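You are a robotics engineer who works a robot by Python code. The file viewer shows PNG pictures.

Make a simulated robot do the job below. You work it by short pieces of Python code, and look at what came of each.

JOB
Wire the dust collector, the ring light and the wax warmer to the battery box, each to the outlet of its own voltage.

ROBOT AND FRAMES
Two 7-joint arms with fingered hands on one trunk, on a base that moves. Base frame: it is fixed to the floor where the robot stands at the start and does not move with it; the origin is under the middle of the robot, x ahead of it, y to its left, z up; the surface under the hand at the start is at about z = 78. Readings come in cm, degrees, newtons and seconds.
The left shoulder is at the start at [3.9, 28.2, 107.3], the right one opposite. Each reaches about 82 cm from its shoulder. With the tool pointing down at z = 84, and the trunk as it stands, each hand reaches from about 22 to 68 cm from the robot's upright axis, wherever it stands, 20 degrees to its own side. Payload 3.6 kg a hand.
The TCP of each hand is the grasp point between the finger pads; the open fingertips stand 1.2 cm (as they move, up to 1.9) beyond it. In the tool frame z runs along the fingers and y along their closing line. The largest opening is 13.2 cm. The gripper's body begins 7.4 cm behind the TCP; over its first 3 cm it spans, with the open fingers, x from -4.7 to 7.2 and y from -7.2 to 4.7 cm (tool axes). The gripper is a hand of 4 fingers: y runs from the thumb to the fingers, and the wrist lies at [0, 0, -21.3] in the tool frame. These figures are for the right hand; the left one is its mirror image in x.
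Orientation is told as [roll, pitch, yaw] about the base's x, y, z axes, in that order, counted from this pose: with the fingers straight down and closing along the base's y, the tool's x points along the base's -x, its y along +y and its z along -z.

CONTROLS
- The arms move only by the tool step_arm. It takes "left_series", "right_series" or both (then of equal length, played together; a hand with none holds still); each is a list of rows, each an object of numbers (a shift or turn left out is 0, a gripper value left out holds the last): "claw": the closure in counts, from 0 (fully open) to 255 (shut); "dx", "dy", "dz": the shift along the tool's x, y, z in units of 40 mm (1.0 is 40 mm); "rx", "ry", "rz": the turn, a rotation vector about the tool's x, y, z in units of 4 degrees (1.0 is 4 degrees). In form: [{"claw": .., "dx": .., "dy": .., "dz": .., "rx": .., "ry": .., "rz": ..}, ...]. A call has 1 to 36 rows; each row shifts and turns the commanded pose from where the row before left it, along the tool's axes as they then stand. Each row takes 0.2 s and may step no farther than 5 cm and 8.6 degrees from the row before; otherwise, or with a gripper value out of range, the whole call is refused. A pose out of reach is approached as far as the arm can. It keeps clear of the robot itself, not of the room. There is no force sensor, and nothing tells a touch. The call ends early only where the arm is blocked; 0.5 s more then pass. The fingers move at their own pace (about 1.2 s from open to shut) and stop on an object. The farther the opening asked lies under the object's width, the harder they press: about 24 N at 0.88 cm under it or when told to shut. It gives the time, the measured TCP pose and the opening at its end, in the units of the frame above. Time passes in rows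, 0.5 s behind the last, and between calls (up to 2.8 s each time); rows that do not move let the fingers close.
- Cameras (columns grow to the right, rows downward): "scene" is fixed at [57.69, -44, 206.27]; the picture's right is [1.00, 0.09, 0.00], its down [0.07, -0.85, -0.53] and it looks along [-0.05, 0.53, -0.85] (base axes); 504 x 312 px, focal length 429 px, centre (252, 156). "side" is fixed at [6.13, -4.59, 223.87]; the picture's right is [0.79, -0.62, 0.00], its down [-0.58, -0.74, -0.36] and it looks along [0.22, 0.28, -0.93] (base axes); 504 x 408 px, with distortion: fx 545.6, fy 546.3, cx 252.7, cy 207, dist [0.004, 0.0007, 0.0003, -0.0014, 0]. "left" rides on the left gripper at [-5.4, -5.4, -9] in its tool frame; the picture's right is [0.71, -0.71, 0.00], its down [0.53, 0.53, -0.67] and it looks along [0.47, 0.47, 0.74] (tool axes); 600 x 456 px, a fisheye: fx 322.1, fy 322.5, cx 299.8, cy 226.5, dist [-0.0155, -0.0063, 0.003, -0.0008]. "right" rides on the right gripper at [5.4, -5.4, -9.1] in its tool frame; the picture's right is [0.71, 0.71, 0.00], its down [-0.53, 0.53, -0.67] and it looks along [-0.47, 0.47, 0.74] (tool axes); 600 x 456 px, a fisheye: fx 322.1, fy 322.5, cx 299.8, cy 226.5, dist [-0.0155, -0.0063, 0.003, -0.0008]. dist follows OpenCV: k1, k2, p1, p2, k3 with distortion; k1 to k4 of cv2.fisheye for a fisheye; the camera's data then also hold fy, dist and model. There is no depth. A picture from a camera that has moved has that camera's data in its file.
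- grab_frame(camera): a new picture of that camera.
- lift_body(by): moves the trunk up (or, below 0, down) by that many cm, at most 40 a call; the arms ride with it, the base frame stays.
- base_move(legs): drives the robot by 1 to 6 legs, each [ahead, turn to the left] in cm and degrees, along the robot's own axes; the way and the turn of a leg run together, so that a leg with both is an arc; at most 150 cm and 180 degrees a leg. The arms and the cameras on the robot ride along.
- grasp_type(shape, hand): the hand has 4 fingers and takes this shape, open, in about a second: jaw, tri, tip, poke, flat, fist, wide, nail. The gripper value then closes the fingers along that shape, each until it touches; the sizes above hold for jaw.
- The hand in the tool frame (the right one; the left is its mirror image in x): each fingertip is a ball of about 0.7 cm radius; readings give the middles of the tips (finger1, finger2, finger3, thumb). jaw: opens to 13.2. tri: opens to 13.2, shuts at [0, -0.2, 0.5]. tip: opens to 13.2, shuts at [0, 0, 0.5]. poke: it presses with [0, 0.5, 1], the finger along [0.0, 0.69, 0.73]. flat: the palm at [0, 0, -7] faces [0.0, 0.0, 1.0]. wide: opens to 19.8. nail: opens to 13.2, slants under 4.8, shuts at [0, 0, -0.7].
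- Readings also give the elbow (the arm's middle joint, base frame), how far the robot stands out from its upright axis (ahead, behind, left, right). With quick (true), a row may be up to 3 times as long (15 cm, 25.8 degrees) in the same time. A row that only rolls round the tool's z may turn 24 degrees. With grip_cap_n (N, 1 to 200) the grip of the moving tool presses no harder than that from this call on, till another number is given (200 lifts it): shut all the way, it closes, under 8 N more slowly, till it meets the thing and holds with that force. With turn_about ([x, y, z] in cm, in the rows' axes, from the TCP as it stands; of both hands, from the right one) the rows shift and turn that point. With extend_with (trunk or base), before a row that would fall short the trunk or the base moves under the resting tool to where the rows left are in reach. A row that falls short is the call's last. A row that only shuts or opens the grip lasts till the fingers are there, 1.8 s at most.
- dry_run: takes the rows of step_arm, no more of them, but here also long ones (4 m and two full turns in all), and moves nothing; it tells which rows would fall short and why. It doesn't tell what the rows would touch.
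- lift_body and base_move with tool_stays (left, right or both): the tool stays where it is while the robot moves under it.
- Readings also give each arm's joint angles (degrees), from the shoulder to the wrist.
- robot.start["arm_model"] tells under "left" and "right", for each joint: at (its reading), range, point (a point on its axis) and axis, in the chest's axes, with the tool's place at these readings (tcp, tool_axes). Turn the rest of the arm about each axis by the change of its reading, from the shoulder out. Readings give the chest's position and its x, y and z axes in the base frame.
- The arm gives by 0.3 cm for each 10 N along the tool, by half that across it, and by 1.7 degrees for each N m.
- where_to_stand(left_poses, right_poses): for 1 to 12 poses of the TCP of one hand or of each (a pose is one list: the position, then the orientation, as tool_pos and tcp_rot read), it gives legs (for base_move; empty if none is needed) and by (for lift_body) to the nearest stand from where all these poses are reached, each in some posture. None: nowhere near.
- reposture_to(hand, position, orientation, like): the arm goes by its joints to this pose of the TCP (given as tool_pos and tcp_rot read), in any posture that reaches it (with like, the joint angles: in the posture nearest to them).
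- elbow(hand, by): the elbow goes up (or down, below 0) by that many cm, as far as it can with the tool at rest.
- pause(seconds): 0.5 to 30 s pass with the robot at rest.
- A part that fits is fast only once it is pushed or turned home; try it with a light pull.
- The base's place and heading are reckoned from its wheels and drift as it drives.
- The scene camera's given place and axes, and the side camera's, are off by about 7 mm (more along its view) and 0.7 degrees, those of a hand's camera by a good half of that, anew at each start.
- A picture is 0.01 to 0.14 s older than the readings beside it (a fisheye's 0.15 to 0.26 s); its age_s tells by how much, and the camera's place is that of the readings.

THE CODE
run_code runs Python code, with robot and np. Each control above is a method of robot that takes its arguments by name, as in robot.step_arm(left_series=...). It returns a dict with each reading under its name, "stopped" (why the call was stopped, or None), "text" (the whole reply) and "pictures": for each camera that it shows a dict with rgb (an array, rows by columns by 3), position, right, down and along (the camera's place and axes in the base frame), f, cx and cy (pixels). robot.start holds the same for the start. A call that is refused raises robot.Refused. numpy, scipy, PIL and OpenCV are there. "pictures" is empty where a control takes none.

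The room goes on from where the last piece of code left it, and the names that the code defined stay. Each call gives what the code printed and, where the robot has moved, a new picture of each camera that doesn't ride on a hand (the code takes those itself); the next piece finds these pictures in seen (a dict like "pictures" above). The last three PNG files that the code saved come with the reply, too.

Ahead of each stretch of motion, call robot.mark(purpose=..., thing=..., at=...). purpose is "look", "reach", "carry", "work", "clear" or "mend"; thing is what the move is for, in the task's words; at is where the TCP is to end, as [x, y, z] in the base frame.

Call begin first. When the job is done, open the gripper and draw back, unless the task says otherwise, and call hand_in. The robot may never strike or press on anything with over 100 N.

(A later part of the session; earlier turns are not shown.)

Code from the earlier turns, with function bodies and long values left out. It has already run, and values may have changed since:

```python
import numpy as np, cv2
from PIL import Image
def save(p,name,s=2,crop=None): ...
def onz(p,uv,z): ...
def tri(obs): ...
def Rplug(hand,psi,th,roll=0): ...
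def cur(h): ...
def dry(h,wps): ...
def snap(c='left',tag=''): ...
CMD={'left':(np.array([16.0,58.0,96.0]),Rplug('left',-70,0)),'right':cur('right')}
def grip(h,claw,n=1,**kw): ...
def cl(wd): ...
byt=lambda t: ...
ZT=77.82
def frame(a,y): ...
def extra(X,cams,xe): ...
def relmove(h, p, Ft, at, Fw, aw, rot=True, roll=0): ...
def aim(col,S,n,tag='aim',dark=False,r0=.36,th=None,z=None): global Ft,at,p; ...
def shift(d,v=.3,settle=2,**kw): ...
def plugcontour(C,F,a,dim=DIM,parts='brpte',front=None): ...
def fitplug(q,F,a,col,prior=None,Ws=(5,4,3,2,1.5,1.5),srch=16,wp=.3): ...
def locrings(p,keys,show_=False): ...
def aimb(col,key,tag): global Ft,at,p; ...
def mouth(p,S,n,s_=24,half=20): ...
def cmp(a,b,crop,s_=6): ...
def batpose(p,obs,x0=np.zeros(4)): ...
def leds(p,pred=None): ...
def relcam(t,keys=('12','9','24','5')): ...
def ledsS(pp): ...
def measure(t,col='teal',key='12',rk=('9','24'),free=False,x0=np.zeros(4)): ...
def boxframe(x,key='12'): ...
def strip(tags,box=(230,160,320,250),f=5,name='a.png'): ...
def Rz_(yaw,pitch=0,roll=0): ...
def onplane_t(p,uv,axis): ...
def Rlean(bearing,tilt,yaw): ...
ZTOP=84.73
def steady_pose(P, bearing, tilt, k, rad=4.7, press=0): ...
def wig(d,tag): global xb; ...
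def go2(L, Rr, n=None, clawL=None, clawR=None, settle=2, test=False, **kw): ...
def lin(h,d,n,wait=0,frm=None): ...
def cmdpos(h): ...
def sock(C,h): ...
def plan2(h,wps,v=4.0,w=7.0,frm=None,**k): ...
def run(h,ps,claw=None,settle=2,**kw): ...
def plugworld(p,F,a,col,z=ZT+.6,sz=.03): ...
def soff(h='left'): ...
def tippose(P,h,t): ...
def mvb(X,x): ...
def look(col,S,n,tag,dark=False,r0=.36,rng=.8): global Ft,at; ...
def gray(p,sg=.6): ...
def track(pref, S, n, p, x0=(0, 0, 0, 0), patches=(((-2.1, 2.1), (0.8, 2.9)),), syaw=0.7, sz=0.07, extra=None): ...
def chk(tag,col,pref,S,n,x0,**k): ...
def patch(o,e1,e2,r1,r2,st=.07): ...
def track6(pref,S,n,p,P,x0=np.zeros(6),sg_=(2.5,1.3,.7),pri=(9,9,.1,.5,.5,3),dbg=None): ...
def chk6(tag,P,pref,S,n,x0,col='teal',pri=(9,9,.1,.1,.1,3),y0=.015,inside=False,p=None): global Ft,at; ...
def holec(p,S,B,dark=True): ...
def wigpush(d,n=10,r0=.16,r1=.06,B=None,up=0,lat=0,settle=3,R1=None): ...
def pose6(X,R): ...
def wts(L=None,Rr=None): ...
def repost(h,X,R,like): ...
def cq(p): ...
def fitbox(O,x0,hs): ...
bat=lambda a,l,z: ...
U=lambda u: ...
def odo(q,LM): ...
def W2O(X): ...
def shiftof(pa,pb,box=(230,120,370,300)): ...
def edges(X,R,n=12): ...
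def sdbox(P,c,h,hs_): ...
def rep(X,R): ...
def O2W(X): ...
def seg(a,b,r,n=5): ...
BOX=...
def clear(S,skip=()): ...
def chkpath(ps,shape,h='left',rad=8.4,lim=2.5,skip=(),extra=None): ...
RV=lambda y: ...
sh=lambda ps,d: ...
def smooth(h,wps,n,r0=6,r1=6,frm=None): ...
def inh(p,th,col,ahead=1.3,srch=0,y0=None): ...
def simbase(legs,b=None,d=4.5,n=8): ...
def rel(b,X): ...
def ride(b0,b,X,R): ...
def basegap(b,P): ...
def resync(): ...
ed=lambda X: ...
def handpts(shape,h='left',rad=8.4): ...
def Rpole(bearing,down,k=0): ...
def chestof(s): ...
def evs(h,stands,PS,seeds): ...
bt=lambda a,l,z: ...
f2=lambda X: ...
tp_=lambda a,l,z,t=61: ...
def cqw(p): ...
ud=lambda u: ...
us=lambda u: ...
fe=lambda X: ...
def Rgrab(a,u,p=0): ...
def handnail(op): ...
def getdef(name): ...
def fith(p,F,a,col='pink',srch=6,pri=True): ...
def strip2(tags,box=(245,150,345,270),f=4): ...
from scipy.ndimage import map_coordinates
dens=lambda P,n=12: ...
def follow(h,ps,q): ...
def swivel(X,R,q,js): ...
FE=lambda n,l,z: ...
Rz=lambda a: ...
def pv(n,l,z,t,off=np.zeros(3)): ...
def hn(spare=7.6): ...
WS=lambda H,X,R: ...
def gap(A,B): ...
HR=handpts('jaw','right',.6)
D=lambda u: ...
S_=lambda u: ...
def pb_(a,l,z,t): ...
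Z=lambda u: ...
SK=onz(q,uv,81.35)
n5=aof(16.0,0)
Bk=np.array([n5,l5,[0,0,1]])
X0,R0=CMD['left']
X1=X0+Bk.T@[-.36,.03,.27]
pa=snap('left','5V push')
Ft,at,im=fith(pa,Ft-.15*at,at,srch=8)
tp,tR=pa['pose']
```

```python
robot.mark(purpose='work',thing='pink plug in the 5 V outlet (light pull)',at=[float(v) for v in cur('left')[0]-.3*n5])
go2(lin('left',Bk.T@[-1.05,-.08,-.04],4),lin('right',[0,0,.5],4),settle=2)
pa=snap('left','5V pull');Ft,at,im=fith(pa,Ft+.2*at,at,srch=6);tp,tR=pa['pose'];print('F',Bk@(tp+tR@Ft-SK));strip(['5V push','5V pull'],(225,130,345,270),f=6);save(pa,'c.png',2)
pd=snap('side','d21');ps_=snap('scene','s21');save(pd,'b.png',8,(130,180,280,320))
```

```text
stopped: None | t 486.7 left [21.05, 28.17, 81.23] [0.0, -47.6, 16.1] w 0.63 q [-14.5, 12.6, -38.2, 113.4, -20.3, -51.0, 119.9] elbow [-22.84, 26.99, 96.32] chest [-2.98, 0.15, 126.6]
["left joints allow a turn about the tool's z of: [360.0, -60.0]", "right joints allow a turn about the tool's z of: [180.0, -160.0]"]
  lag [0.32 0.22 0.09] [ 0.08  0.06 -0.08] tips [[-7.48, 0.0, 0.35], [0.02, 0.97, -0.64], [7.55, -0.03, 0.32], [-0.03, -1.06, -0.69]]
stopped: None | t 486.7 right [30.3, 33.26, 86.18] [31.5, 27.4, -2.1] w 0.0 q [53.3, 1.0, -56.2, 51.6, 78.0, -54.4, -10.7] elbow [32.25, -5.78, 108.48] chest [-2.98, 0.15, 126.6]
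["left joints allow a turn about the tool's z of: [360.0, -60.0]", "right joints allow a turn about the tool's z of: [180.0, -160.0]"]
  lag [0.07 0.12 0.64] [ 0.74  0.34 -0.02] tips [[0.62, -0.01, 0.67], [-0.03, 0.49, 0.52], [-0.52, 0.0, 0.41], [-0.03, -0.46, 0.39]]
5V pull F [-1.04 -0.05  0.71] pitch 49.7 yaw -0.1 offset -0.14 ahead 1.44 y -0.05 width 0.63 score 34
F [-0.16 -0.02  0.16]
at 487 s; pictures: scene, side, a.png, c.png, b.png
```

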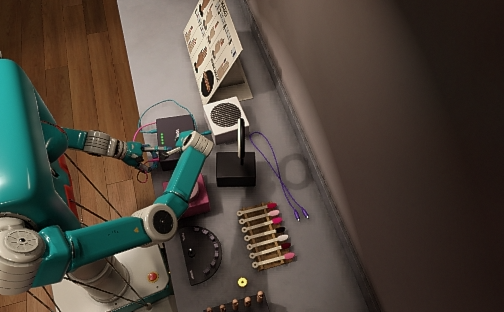

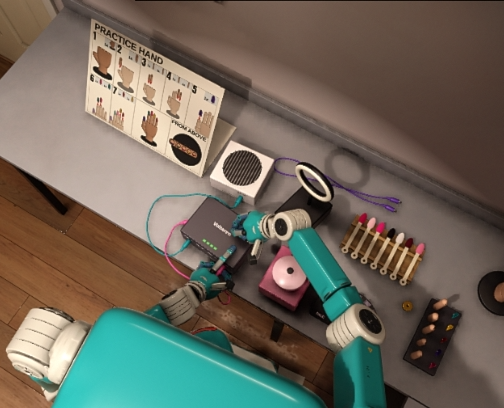

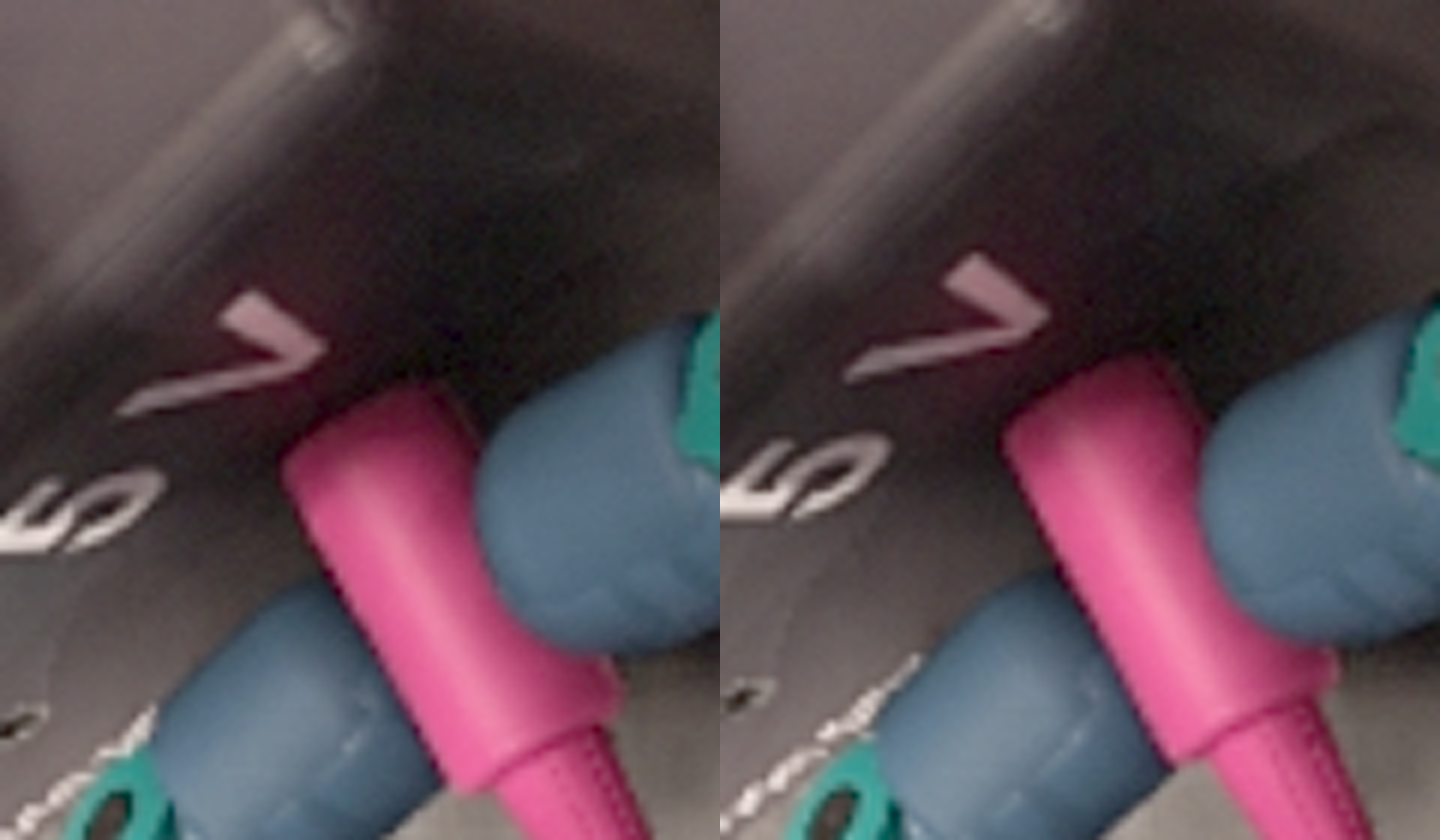

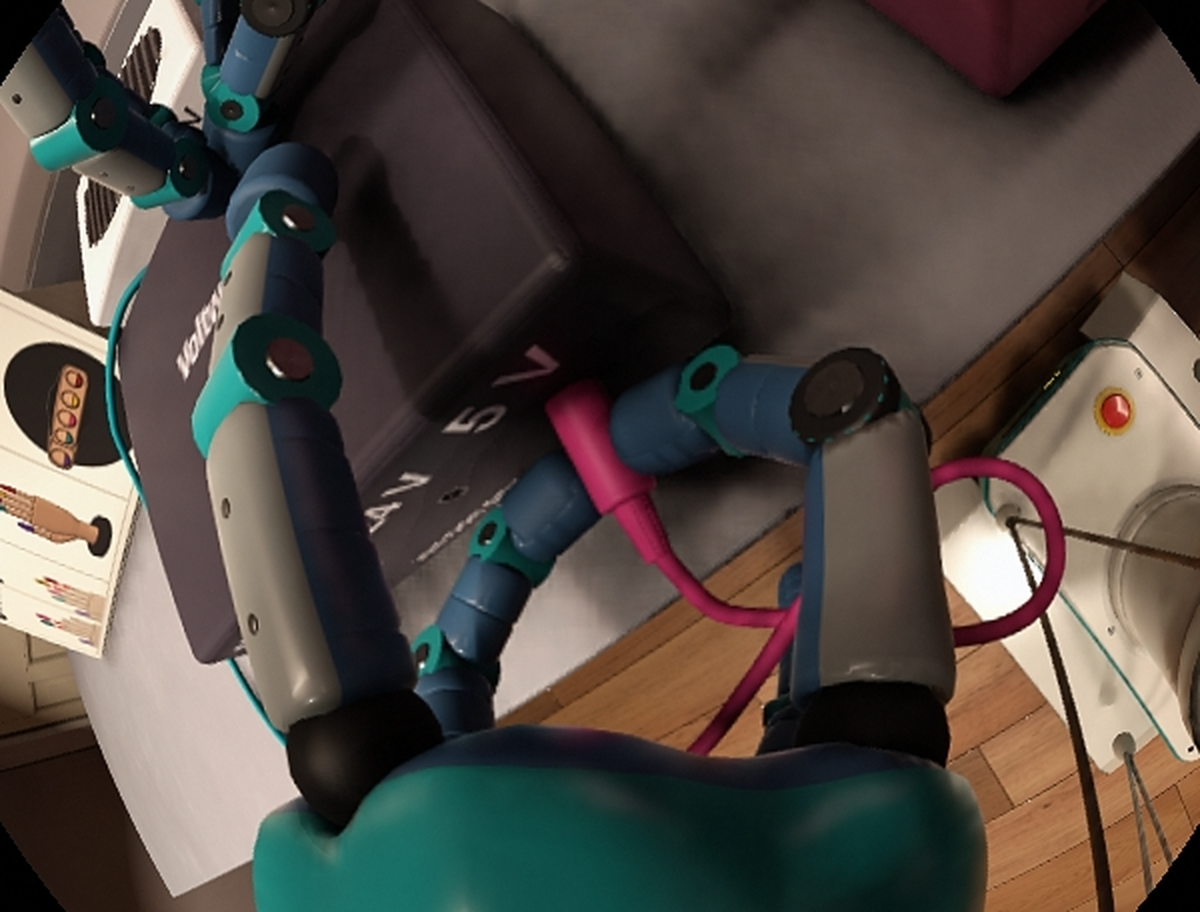

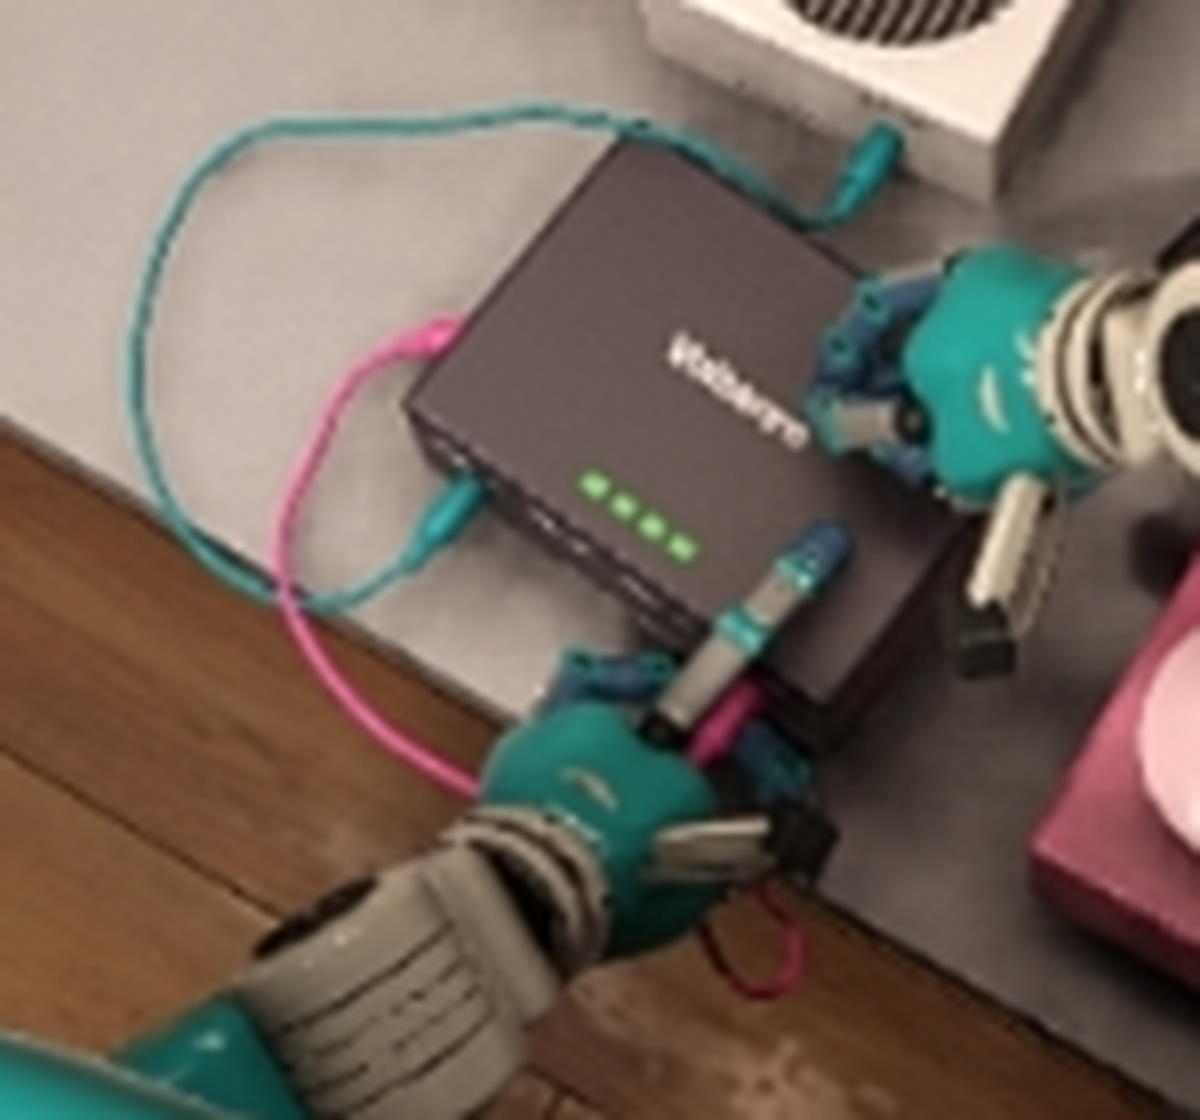

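```python
X0,R0=CMD['left'];Xu=X0+Bk.T@[.35,.1,.05]
L=[(Xu,R0)]*3+smooth('left',[(Xu+Bk.T@[-2.5,0,.3],R0),(Xu+Bk.T@[-5.2,1,3],R0),(FE(-3.5,-24,13),Rplug('left',14,40)),(FE(2,-13,14),Rplug('left',10,18))],20,3,4,frm=(Xu,R0))
XR0,RR0=CMD['right'];Rr=[(XR0,RR0)]*2+smooth('right',[(XR0+[0,-.3,3],RR0),(np.array([31.5,24,101.]),Rlean(110,50,110-135))],14,2,4)
H=handnail(3.2);print([round(min(clear(WS(H,X,R)).values()),1) for X,R in L]);print([round(min(clear(WS(HR,X,R),('bat',)).values()),1) for X,R in Rr]);go2(L,Rr,test=True)
robot.mark(purpose='clear',thing='pink plug in the 5 V outlet',at=[float(v) for v in L[-1][0]])
go2(L,Rr,clawL=[255,cl(2),cl(3.2)],settle=3)
pa=snap('left','K0');pd=snap('side','d22');ps_=snap('scene','s22');save(pa,'c.png',2);save(pd,'b.png',8,(130,180,280,320));save(ps_,'a.png',8,(100,80,230,200))
```

```text
[0.6, 0.6, 0.6, 0.9, 1.7, 3.1, 4.3, 5.5, 6.3, 7.3, 8.2, 9.0, 9.7, 9.9, 9.8, 9.4, 9.6, 9.6, 9.2, 8.8, 8.4, 8.2, 8.1]
[3.5, 3.5, 3.4, 4.0, 4.0, 4.8, 5.1, 5.3, 6.0, 7.0, 7.4, 8.5, 9.5, 10.3, 10.8, 10.9]
every row is in reach
left fingertips at the last pose, as now bent (base frame): [[20.4, 45.7, 93.7], [12.9, 45.4, 92.4], [6.3, 43.2, 89.2], [13.2, 43.4, 92.5]]
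right fingertips at the last pose, as now bent (base frame): [[30.9, 24.5, 100.9], [31.7, 24.7, 100.9], [31.8, 24.2, 100.4], [31.2, 24.0, 100.5]]
stopped: None | t 493.6 left [13.29, 44.44, 91.78] [-0.1, -18.2, 10.2] w 3.15 q [2.0, 34.6, -9.7, 128.4, 35.5, -99.5, 101.7] elbow [-19.79, 42.76, 101.16] chest [-2.92, 0.19, 126.75]
["left joints allow a turn about the tool's z of: [320.0, -120.0]", "right joints allow a turn about the tool's z of: [160.0, -360.0]"]
  lag [-0.02  0.02 -0.04] [-0.06 -0.21  0.17] tips [[-9.62, 0.06, -0.98], [0.0, 2.17, -0.68], [9.57, -0.02, -1.06], [-0.02, -2.27, -0.61]]
stopped: None | t 493.6 right [31.54, 24.08, 101.03] [40.0, 32.7, -12.7] w 0.0 q [44.8, 26.9, -49.5, 104.8, 65.2, -57.7, 30.4] elbow [38.12, -19.51, 108.54] chest [-2.92, 0.19, 126.75]
["left joints allow a turn about the tool's z of: [320.0, -120.0]", "right joints allow a turn about the tool's z of: [160.0, -360.0]"]
  lag [0.04 0.08 0.03] [-0.12 -0.07  0.1 ] tips [[0.52, -0.08, 0.65], [-0.03, 0.49, 0.52], [-0.61, 0.03, 0.4], [-0.03, -0.46, 0.39]]
at 494 s; pictures: scene, side, c.png, b.png, a.png
```

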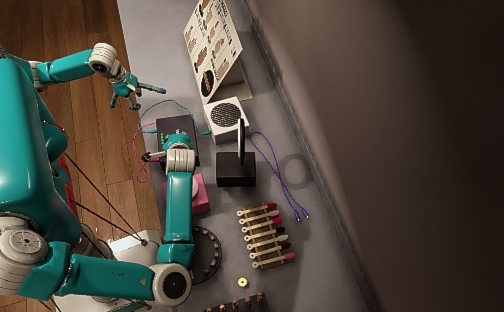

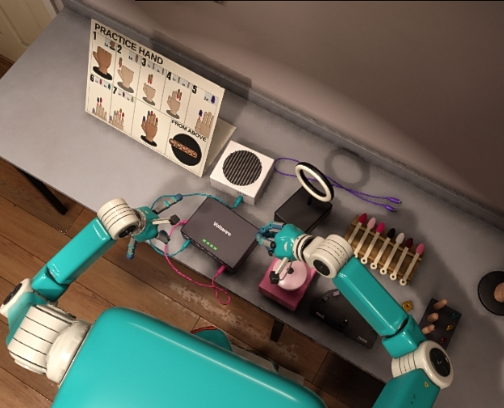

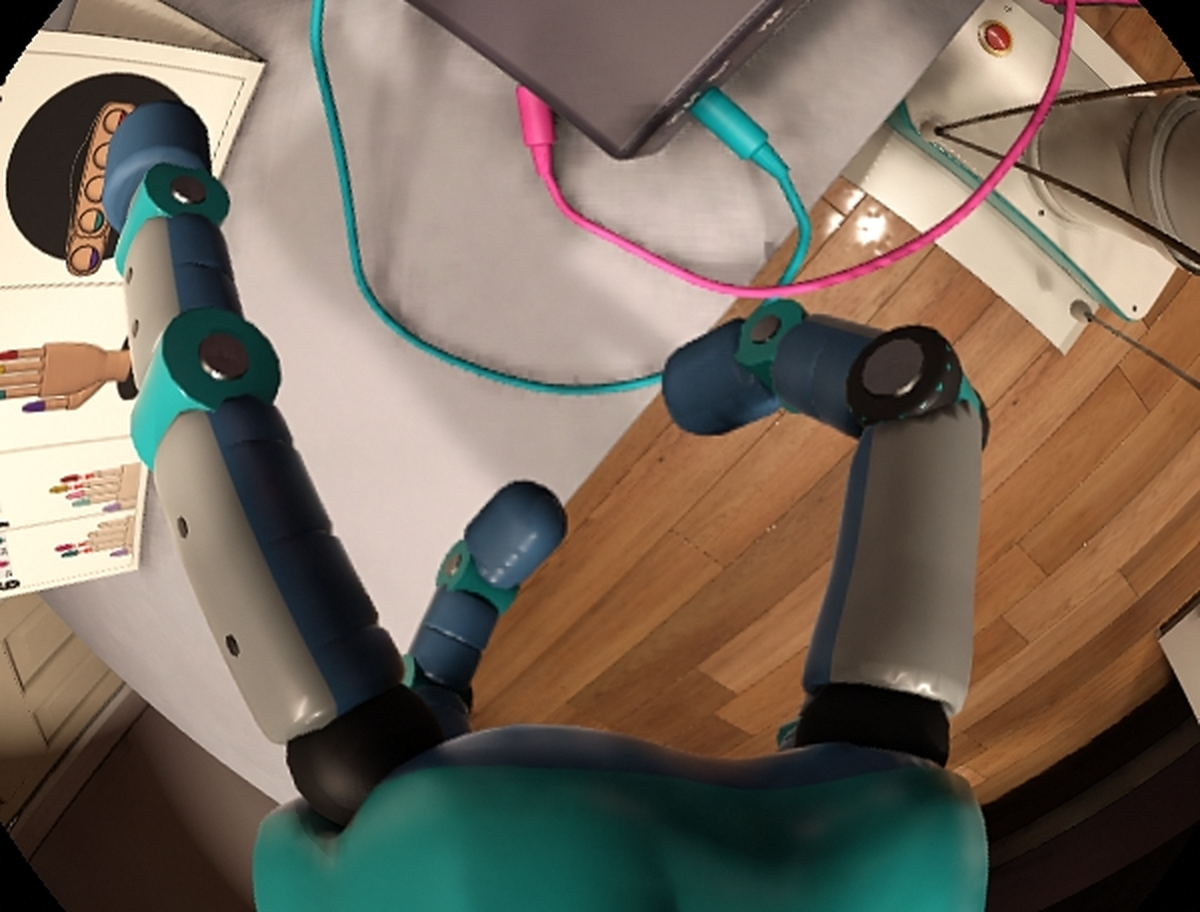

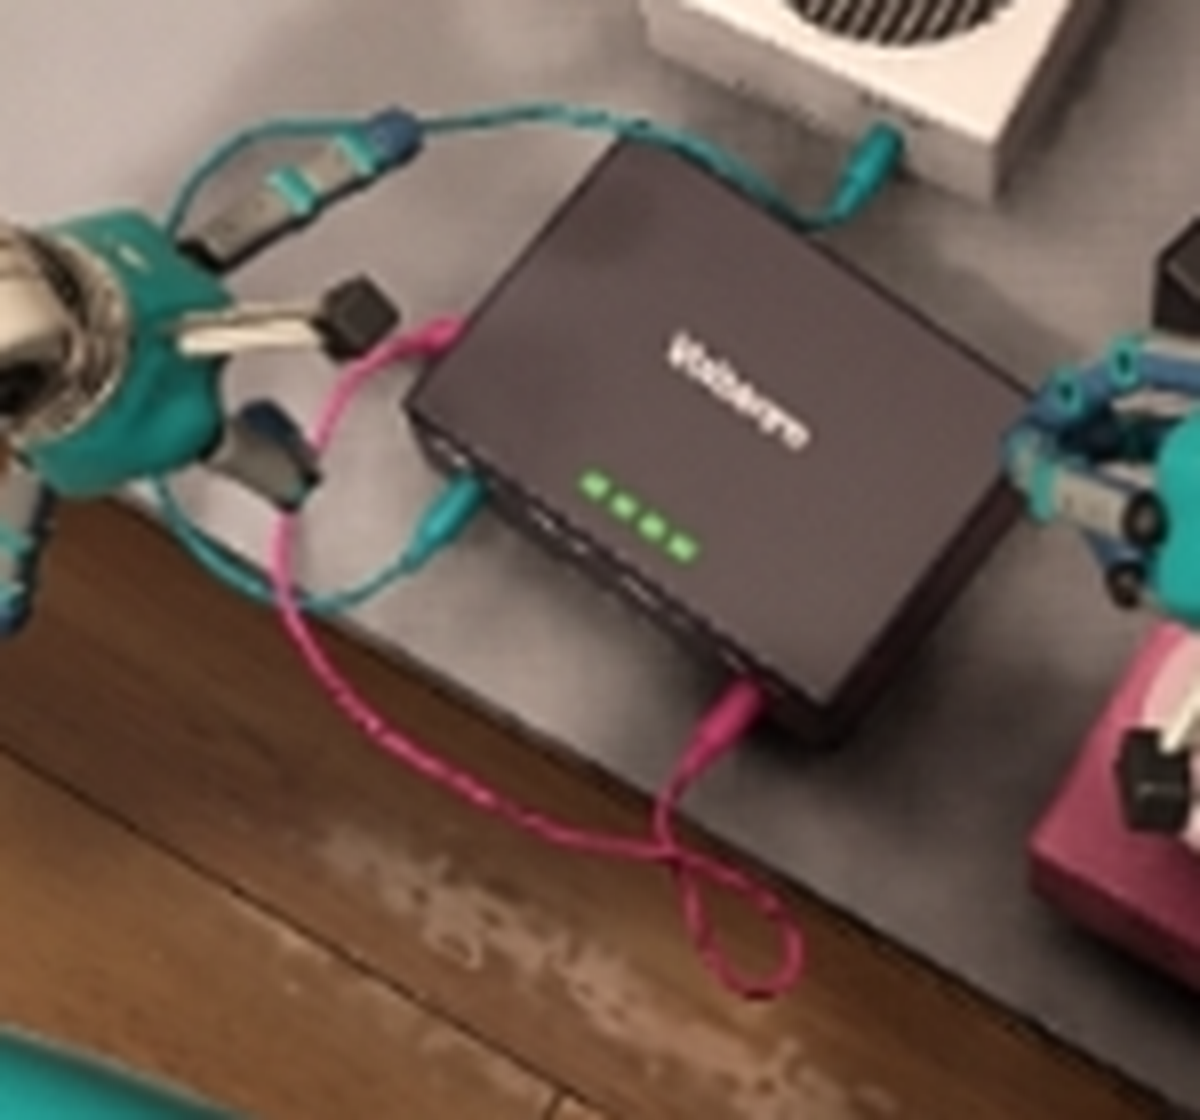

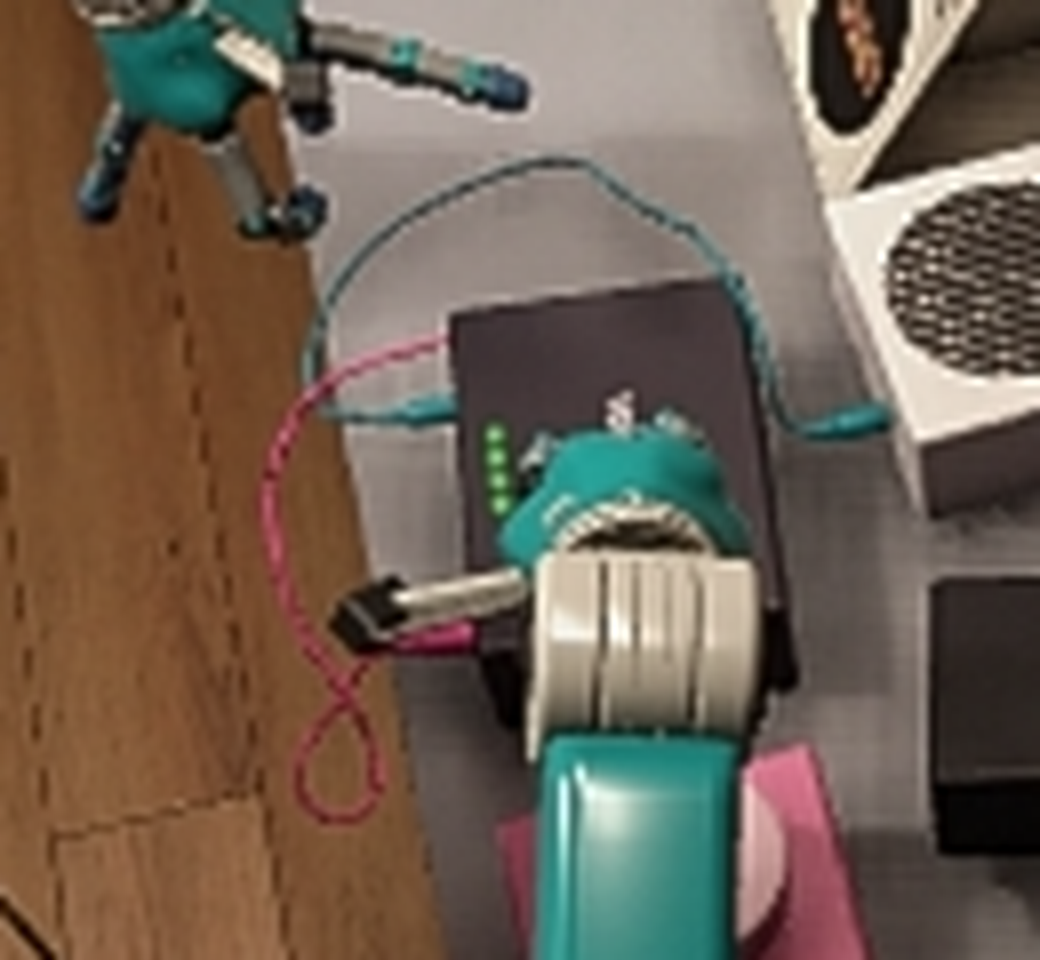

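```python
q=cqw(pa);qd=cqw(pd);qs=cqw(ps_)
bf=lambda X:(Bk@(np.array(X)-SK)+[0,0,SK[2]-ZT]).round(2)
print('battery top corner',bf(onz(q,U((622,158)),ZTOP)),bf(onz(q,U((410,2)),ZTOP)))
Fg=onz(q,U((528,88)),ZT+.6);Rg_=onz(q,U((538,143)),ZT+.6);ag=(Fg-Rg_)/np.linalg.norm(Fg-Rg_)
FK,aK,im=plugworld(pa,Fg,ag,'pink');print(bf(FK),bf(FK-2.3*aK),bf(FK+.96*aK));Image.fromarray(im).save('a.png')
sdp=dens(np.array([(390,348),(345,385),(310,460),(285,530),(285,600),(330,680),(400,750),(540,820),(660,855),(760,890)])/8+[130,180]-.44,15)
scp=dens(np.array([(447,343),(380,362),(325,388),(285,440),(268,510),(285,600),(340,690),(375,750)])/8+[100,80]-.44,15)
CK=[]
for u in ((546,175),(565,210),(610,238),(680,275),(760,293),(840,275),(930,235),(1010,160),(1060,70)):
    b=min(((np.abs(e).max(),X) for w in scp for X,e in [tri([(q,U(u)),(qs,w)])]),key=lambda b:b[0]);b2=min(((np.abs(e).max(),X) for w in sdp for X,e in [tri([(q,U(u)),(qd,w)])]),key=lambda b:b[0]);print(u,bf(b[1]),round(b[0],1),bf(b2[1]),round(b2[0],1),'on table',bf(onz(q,U(u),ZT+.2)))
print('teal',[bf(onz(q,U(u),ZT+.25))[:2].tolist() for u in ((318,20),(340,170),(370,300),(450,360),(570,390),(660,380))])
```

```text
battery top corner [-0.13 14.66  6.91] [ 8.09 14.8   6.91]
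K0 F [22.95 45.01 78.42] heading -26.3 el 0.3
[ 5.13 15.73  0.6 ] [ 3.42 17.28  0.59] [ 5.84 15.08  0.6 ]
(546, 175) [ 0.32 16.19  4.53] 24.0 [ 0.82 16.16  8.02] 2.3 on table [ 2.46 18.18  0.2 ]
(565, 210) [-0.25 17.67  2.05] 15.2 [ 0.62 17.96  3.02] 0.2 on table [ 0.98 18.77  0.2 ]
(610, 238) [-1.24 18.33  0.35] 1.8 [  1.71  35.46 -63.48] 0.0 on table [-1.09 18.42  0.2 ]
(680, 275) [-3.99 17.51  0.73] 0.3 [-2.78 13.72 16.83] 0.0 on table [-4.06 17.63  0.2 ]
(760, 293) [-6.39 15.64  1.97] 0.2 [-6.97 16.14 -0.96] 0.2 on table [-6.74 15.93  0.2 ]
(840, 275) [-7.56 12.98  3.39] 0.0 [-8.27 13.11  0.56] 0.2 on table [-8.37 13.15  0.2 ]
(930, 235) [-7.86  9.97  6.06] 0.2 [-9.02  9.55  2.13] 0.3 on table [-9.62  9.37  0.2 ]
(1010, 160) [-9.09  5.22  1.92] 0.1 [-8.73  5.56  3.12] 0.2 on table [-9.63  4.72  0.2 ]
(1060, 70) [-5.05  6.53 13.48] 0.0 [-7.72  1.63  3.1 ] 0.2 on table [-8.44  0.25  0.2 ]
teal [[15.6, 18.86], [10.24, 23.79], [5.53, 27.83], [0.8, 27.41], [-4.08, 24.56], [-6.49, 21.44]]
at 494 s; pictures: a.png
```

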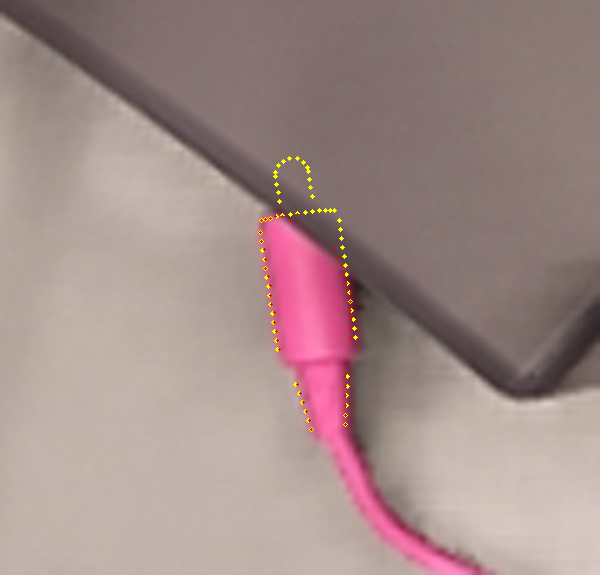

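```python
BF=lambda a,l,z:SK+Bk.T@[a,l,z-(SK[2]-ZT)]
BOX['bat']=(list(O2W(BF(6.35,5.95,3.45))),15.3,[6.35,8.8,3.45])
TE=np.array([BF(*v) for v in ((0,12,3.5),(-2.3,12,3.45),(-3.6,12,3.4),(-5.2,12.6,2.6),(-6.3,14.5,1.7),(-6.8,17,.9),(-6.5,21.4,.3),(-4.1,24.6,.25),(.8,27.4,.25),(5.5,27.8,.25))]);TEs=np.c_[dens(TE,8),np.r_[[.6]*8,[.4]*8,[.2]*56]]
for tl,ro in ((52,0),(52,-6),(52,6)):
    R=Rplug('left',25,tl,ro);X=BF(-1.6,18.25,.7)-R@[0,0,-.7];H=handnail(1.6);W=WS(H,X,R)
    print(tl,ro,'y up',R[2,1].round(2),{k:round(v,2) for k,v in clear(W).items() if v<5},'teal %.2f'%gap(W,TEs))
R=Rplug('left',25,52,-4);Xh=BF(-1.9,18.25,3.2)-R@[0,0,-.7]
A=smooth('left',[(BF(-4.5,18.3,8.5),Rplug('left',22,42,-2)),(Xh,R)],12,2,4);print([round(min(clear(WS(H,X,R_)).values()),1) for X,R_ in A],[round(gap(WS(H,X,R_),TEs),1) for X,R_ in A]);print(dry('left',A)[:100])
```

```text
52 0 y up -0.0 {'bat': 0.7, 'table': 0.01} teal -0.14
52 -6 y up -0.1 {'bat': 0.71, 'table': -0.14} teal -0.22
52 6 y up 0.1 {'bat': 0.69, 'table': -0.14} teal -0.31
[8.3, 7.5, 6.5, 5.2, 4.6, 4.0, 3.2, 2.3, 1.4, 0.7, 0.5, 0.6] [10.6, 9.6, 8.2, 6.4, 4.8, 3.8, 3.1, 2.5, 1.7, 1.1, 0.7, 0.6]
every row is in reach
left fingertips at the last pose, as now bent (base frame): [[20.4, 48.4, 88.7
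at 494 s; pictures: scene, side
```

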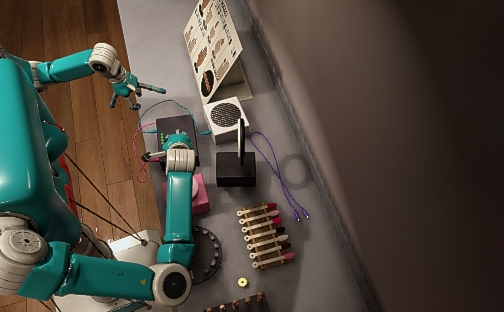

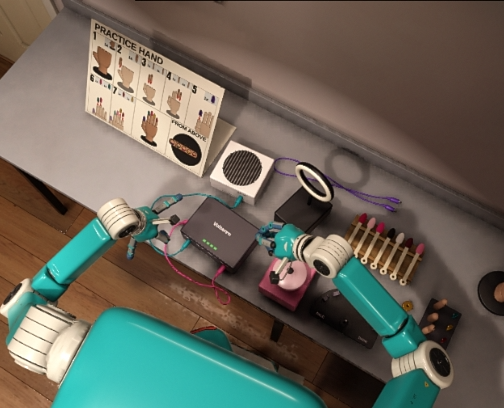

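```python
RC=Rplug('left',25,52,0);Xh=BF(-2.0,18.3,3.0)-RC@[0,0,-.7]
A=smooth('left',[(BF(-5.2,18.3,9),Rplug('left',22,40)),(Xh,RC)],12,2,4);print([round(min(clear(WS(H,X,R_)).values()),1) for X,R_ in A])
robot.mark(purpose='reach',thing='pink cord (to draw its plug away from the battery)',at=[float(v) for v in Xh-[0,0,2.3]])
run('left',A,claw=np.linspace(cl(3.2),cl(2.0),12),settle=3)
pb=snap('left','K1');save(pb,'c.png',2)
```

```text
[8.3, 7.6, 6.4, 5.8, 5.2, 4.6, 3.8, 2.7, 1.7, 0.9, 0.7, 0.8]
stopped: None | t 496.8 left [15.8, 45.66, 80.39] [-0.1, -51.7, 25.4] w 2.0 q [-19.2, 17.1, -12.0, 110.0, 3.1, -36.3, 102.5] elbow [-26.25, 29.16, 97.89] chest [-2.94, 0.29, 126.66]
["left joints allow a turn about the tool's z of: [360.0, -80.0]"]
  lag [-0.09 -0.09  0.  ] [-0.18  0.25  0.32] tips [[-9.59, 0.0, -0.86], [0.07, 1.57, -0.72], [9.05, -0.03, -0.41], [0.01, -1.76, -0.74]]
at 497 s; pictures: scene, side, c.png
```

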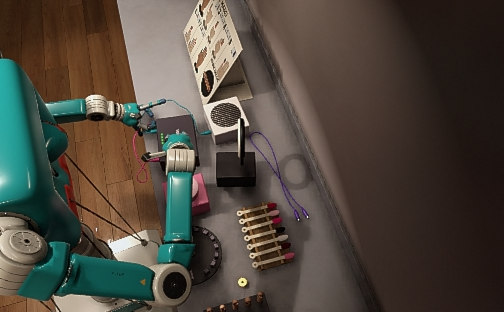

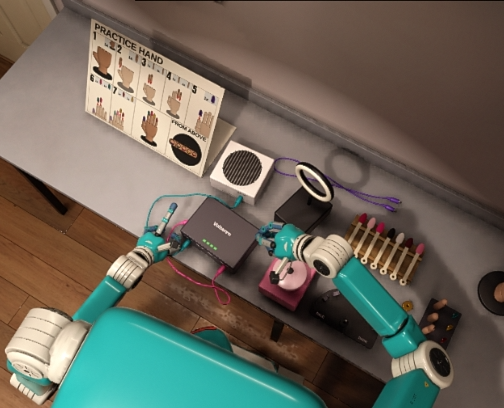

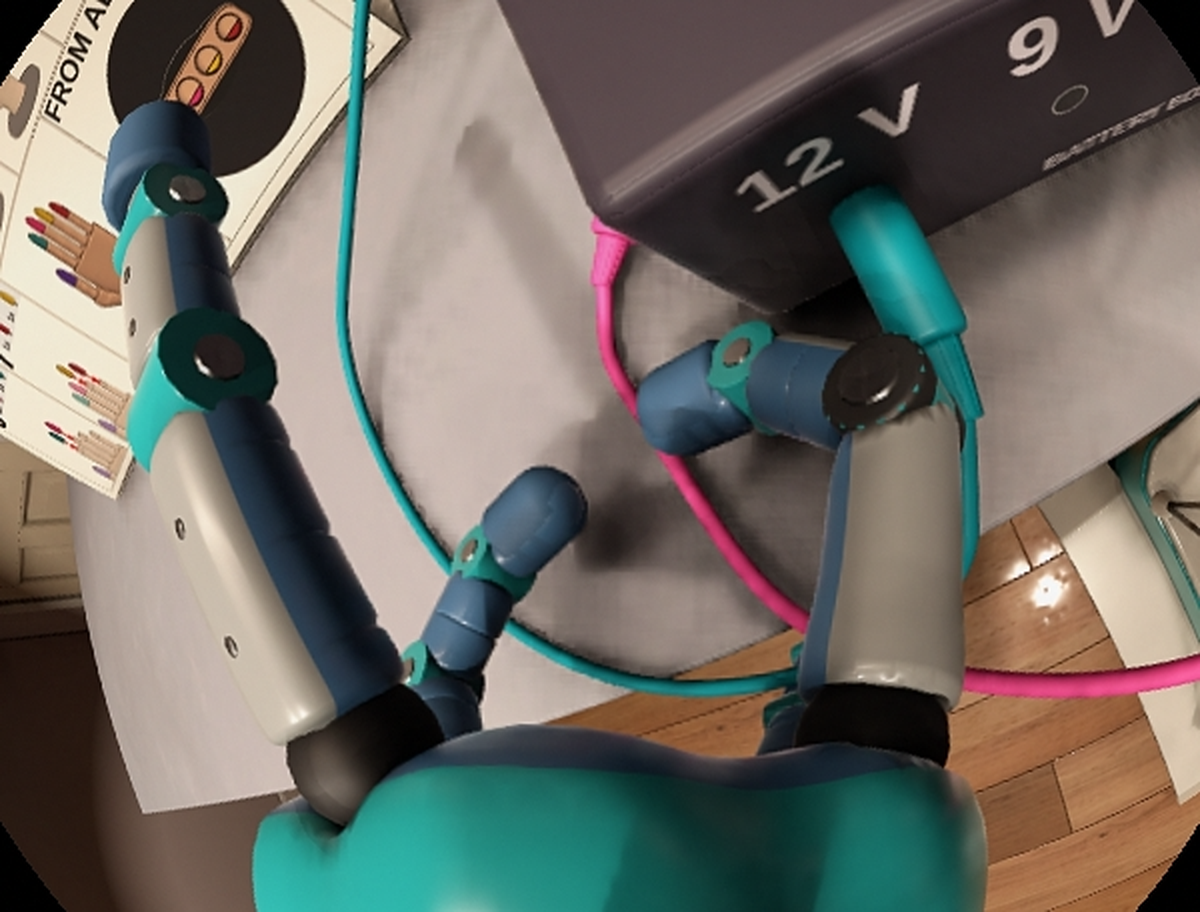

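```python
q0_,q1=cqw(byt('K0')),cqw(pb)
def trace(p,pts,col='pink',w=7):
    im=p['rgb'].astype(float);m=im[...,0]-im[...,1]*1.5 if col=='pink' else im[...,2]-im[...,1]*1.4
    P=dens(np.array(pts,float)/2-.25,6);out=[]
    T=np.gradient(P,axis=0);T/=np.linalg.norm(T,axis=1)[:,None]+1e-9
    for u,t in zip(P,T):
        n=np.array([-t[1],t[0]]);s=np.arange(-w,w,.2);v=map_coordinates(m,[u[1]+s*n[1],u[0]+s*n[0]],order=1);v=np.clip(v-(v.min()+.4*(v.max()-v.min())),0,None);v=np.minimum(v,.5*v.max());out.append(u+n*(v@s)/v.sum())
    return np.array(out)
c0=dens(trace(byt('K0'),((546,175),(565,210),(610,238),(680,275),(760,293),(840,275))),4);c1=trace(pb,((603,290),(607,350),(628,400),(676,465),(720,535),(765,590),(800,620)),w=9)
for u in c1[::3]:
    b=min(((np.abs(e).max(),X) for w in c0 for X,e in [tri([(q1,u),(q0_,w)])]),key=lambda b:b[0]);print((u*2).round(),bf(b[1]),round(b[0],1),'if on table',bf(onz(q1,u,ZT+.2)))
print('tips',[bf(pb['pose'][0]+pb['pose'][1]@t) for t in pb['tips']])
print('edge',[bf(onz(q1,U(u),ZT)) for u in((560,722),(790,632),(985,530),(1150,440))])
```

```text
[604. 289.] [ 2.35 17.99  0.71] 0.1 if on table [ 2.62 18.23  0.2 ]
[604. 326.] [ 1.61 18.39  0.58] 0.1 if on table [ 1.79 18.58  0.2 ]
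[607. 349.] [ 1.13 18.61  0.42] 0.1 if on table [ 1.22 18.73  0.2 ]
[619. 379.] [ 0.41 18.69  0.22] 0.3 if on table [ 0.41 18.71  0.2 ]
[629. 398.] [-0.15 18.56  0.33] 0.2 if on table [-0.12 18.63  0.2 ]
[646. 446.] [-1.71 17.72  1.99] 0.2 if on table [-1.31 18.66  0.2 ]
[675. 465.] [-2.05 17.97  0.57] 0.3 if on table [-1.98 18.13  0.2 ]
[701. 507.] [-3.07 17.78  0.41] 0.5 if on table [-3.07 17.89  0.2 ]
[719. 535.] [-3.79 17.43  0.8 ] 0.0 if on table [-3.77 17.7   0.2 ]
[745. 569.] [-4.61 17.26  0.52] 0.8 if on table [-4.65 17.4   0.2 ]
[764. 590.] [-5.16 16.96  0.66] 0.5 if on table [-5.22 17.15  0.2 ]
[785. 608.] [-5.63 16.57  0.94] 0.2 if on table [-5.73 16.85  0.2 ]
tips [array([ 3.66, 19.13, 10.55]), array([-2.38, 19.72,  2.87]), array([-7.37, 17.27, -4.37]), array([-1.83, 16.43,  2.94])]
edge [array([-7.11, 24.01,  0.  ]), array([-6.27, 16.99,  0.  ]), array([-5.66, 12.4 ,  0.  ]), array([-5.41,  8.53,  0.  ])]
at 497 s; pictures: none, as the robot has not moved
```

```python
X0,R0=CMD['left'];tc=pb['pose'][0]+pb['pose'][1]@pb['tips'][[1,3]].mean(0);d=BF(-2.3,18.03,.8)-tc;print(bf(tc),d)
run('left',[(X0+d*f,R0) for f in(.35,.7,.92,1)],claw=[cl(1.9),cl(1.7),cl(1.5),cl(1.3)],settle=1)
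grip('left',255,n=3,grip_cap_n=5)
pc=snap('left','K2');save(pc,'c.png',4,(200,120,480,340))
```

```text
[-2.1  18.08  2.91] [-0.17 -0.1  -2.11]
stopped: None | t 498.2 left [15.6, 45.45, 78.21] [-0.1, -51.7, 25.4] w 1.27 q [-19.2, 16.3, -12.2, 105.8, 2.7, -32.3, 101.9] elbow [-26.23, 28.49, 97.77] chest [-2.94, 0.28, 126.66]
["left joints allow a turn about the tool's z of: [360.0, -80.0]"]
  lag [-0.12 -0.2  -0.07] [-0.18  0.25  0.32] tips [[-9.69, 0.04, -1.05], [-0.04, 1.33, -0.69], [9.6, 0.01, -0.89], [0.01, -1.29, -0.72]]
stopped: None | t 499.3 left [15.64, 45.54, 78.4] [-0.1, -51.9, 25.3] w 0.02 q [-19.2, 16.3, -12.2, 106.0, 2.7, -32.4, 101.9] elbow [-26.23, 28.49, 97.77] chest [-2.94, 0.27, 126.66]
["left joints allow a turn about the tool's z of: [360.0, -80.0]"]
[[-9.47, 0.02, -0.8], [-0.03, 0.77, -0.49], [9.49, -0.06, -0.77], [0.01, -0.54, -0.43]]
at 499 s; pictures: scene, side, c.png
```

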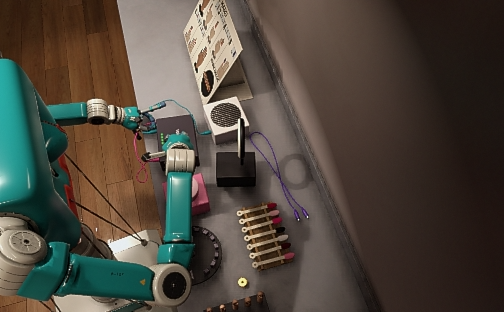

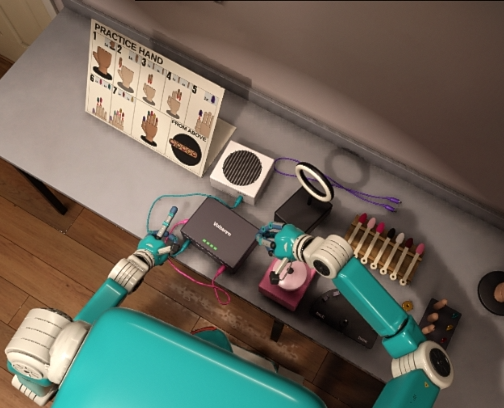

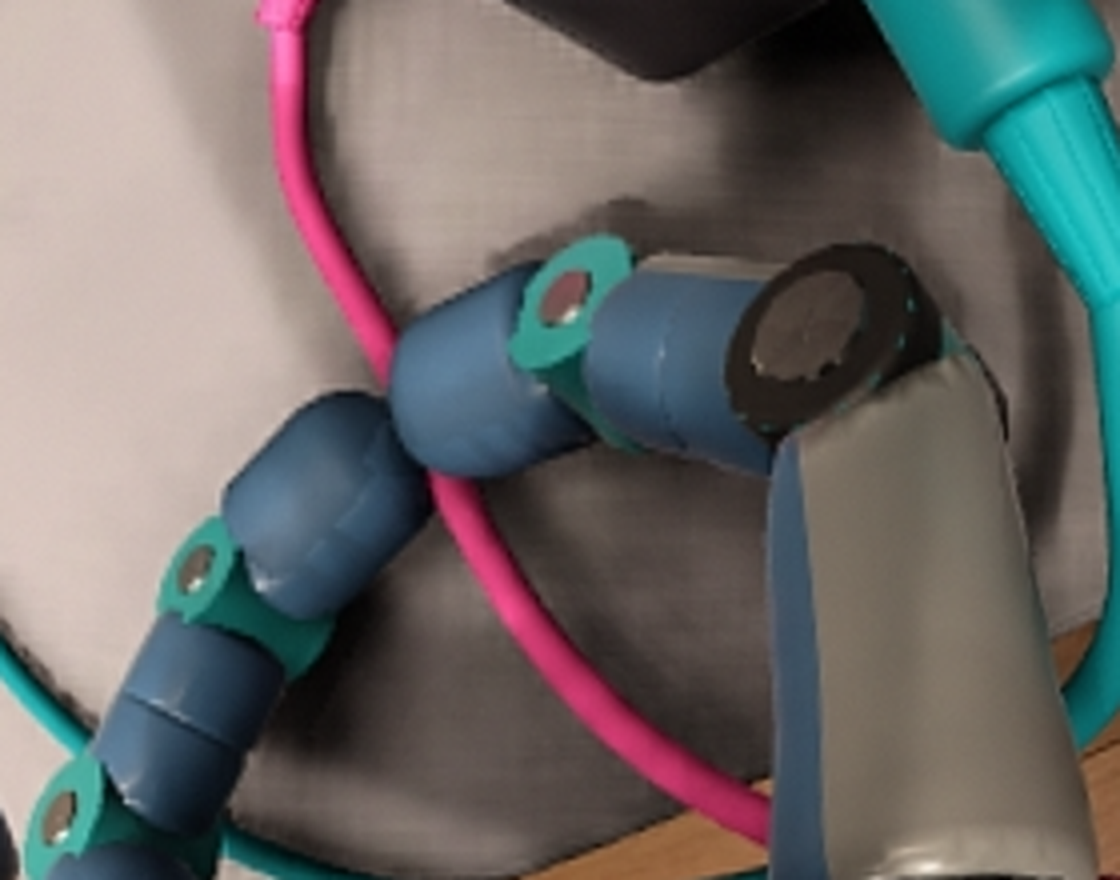

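```python
X0,R0=CMD['left']
A=[(X0,R0)]*3+smooth('left',[(X0+Bk.T@[-1.2,.35,.5],R0),(X0+Bk.T@[-3,1.4,1.2],R0),(X0+Bk.T@[-4.7,2.6,1.3],R0)],11,2,3)
robot.mark(purpose='work',thing='pink cord (draw its plug away from the battery)',at=[float(v) for v in A[-1][0]])
run('left',A,settle=2)
pc=snap('left','K3');save(pc,'c.png',2)
```

```text
stopped: None | t 502.7 left [10.45, 46.73, 79.53] [-0.1, -51.8, 25.4] w 0.02 q [-26.1, 22.7, -10.3, 111.4, 8.2, -29.9, 101.6] elbow [-30.89, 29.58, 99.97] chest [-2.94, 0.29, 126.66]
["left joints allow a turn about the tool's z of: [360.0, -100.0]"]
  lag [-0.03 -0.12 -0.05] [-0.14  0.15  0.32] tips [[-8.67, -0.03, -0.1], [-0.03, 0.77, -0.49], [8.65, 0.02, -0.18], [0.06, -0.51, -0.5]]
at 503 s; pictures: scene, side, c.png
```

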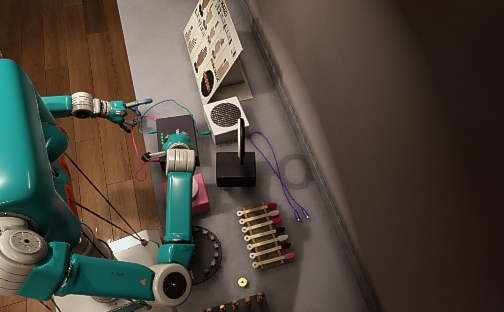

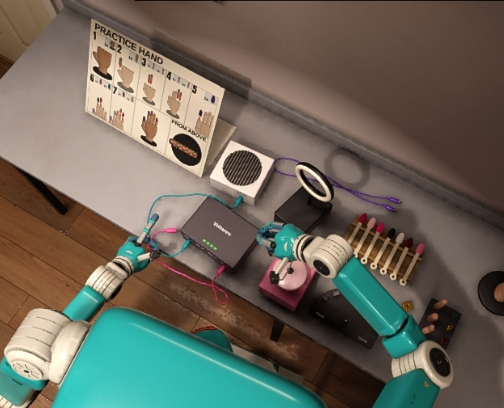

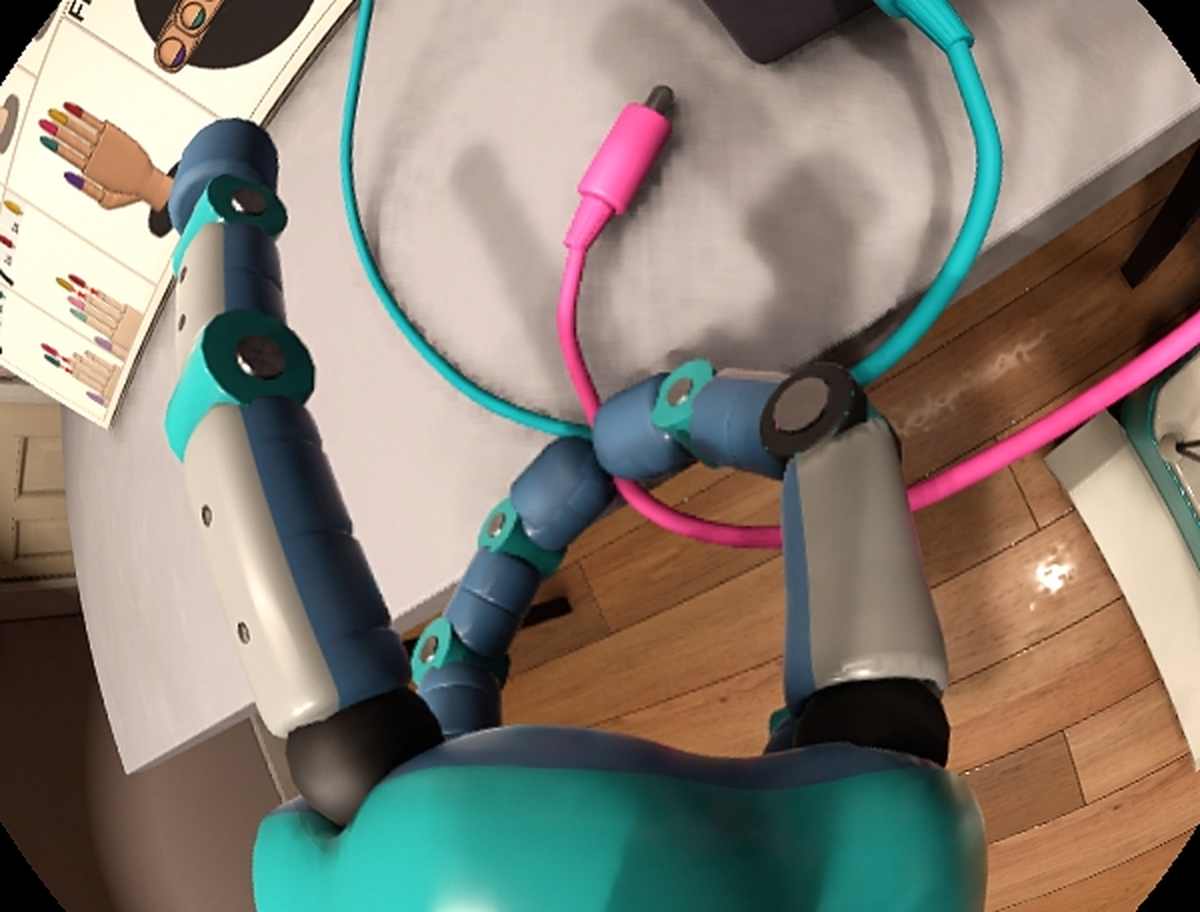

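```python
q=cqw(pc);Fg=onz(q,U((648,117)),ZT+.6);Rg_=onz(q,U((602,195)),ZT+.9);ag=(Fg-Rg_)/np.linalg.norm(Fg-Rg_)
FK,aK,E,_=fitplug(q,Fg,ag,'pink',lambda F,a:[(F[2]-ZT-.62)/.05],srch=6);hK=np.degrees(np.arctan2(aK[1],aK[0]));print(bf(FK),bf(FK-1.45*aK),'heading',hK,'el',np.degrees(np.arcsin(aK[2])))
X0,R0=CMD['left'];tc=X0+R0@[0,0,-.5];dy=min(19-hK,50);PK=FK-1.45*aK
Pn=BF(-2.3,21.8,0);tn=Pn-Rz(dy)@(PK-tc);tn[2]=ZT+1.35;R1=Rz(dy)@R0;X1=tn-R1@[0,0,-.5];print(dy,bf(tc),bf(tn))
A=smooth('left',[((X0+X1)/2+[0,0,.25],Rz(dy/2)@R0),(X1,R1)],12,2,3);H=handnail(.3)
print([round(min(clear(WS(H,X,R_)).values()),1) for X,R_ in A],[round(gap(WS(H,X,R_),TEs),1) for X,R_ in A]);t=dry('left',A);print(t[:200])
```

```text
[ 0.43 17.56  0.59] [-0.31 18.8   0.57] heading -43.10446855948721 el 0.7892000926141569
50 [-6.74 20.88  2.07] [-8.02 18.21  1.35]
[1.5, 1.5, 1.5, 1.5, 1.4, 1.4, 1.3, 1.1, 1.0, 0.9, 0.8, 0.8] [0.8, 0.7, 0.6, 0.6, 0.5, 0.4, 0.3, 0.3, 0.1, -0.1, -0.2, -0.2]
every row is in reach
left fingertips at the last pose, as now bent (base frame): [[11.1, 49.3, 85.7], [9.0, 44.0, 79.2], [8.3, 39.0, 72.2], [10.1, 43.7, 79.2]]
at 503 s; pictures: scene, side
```

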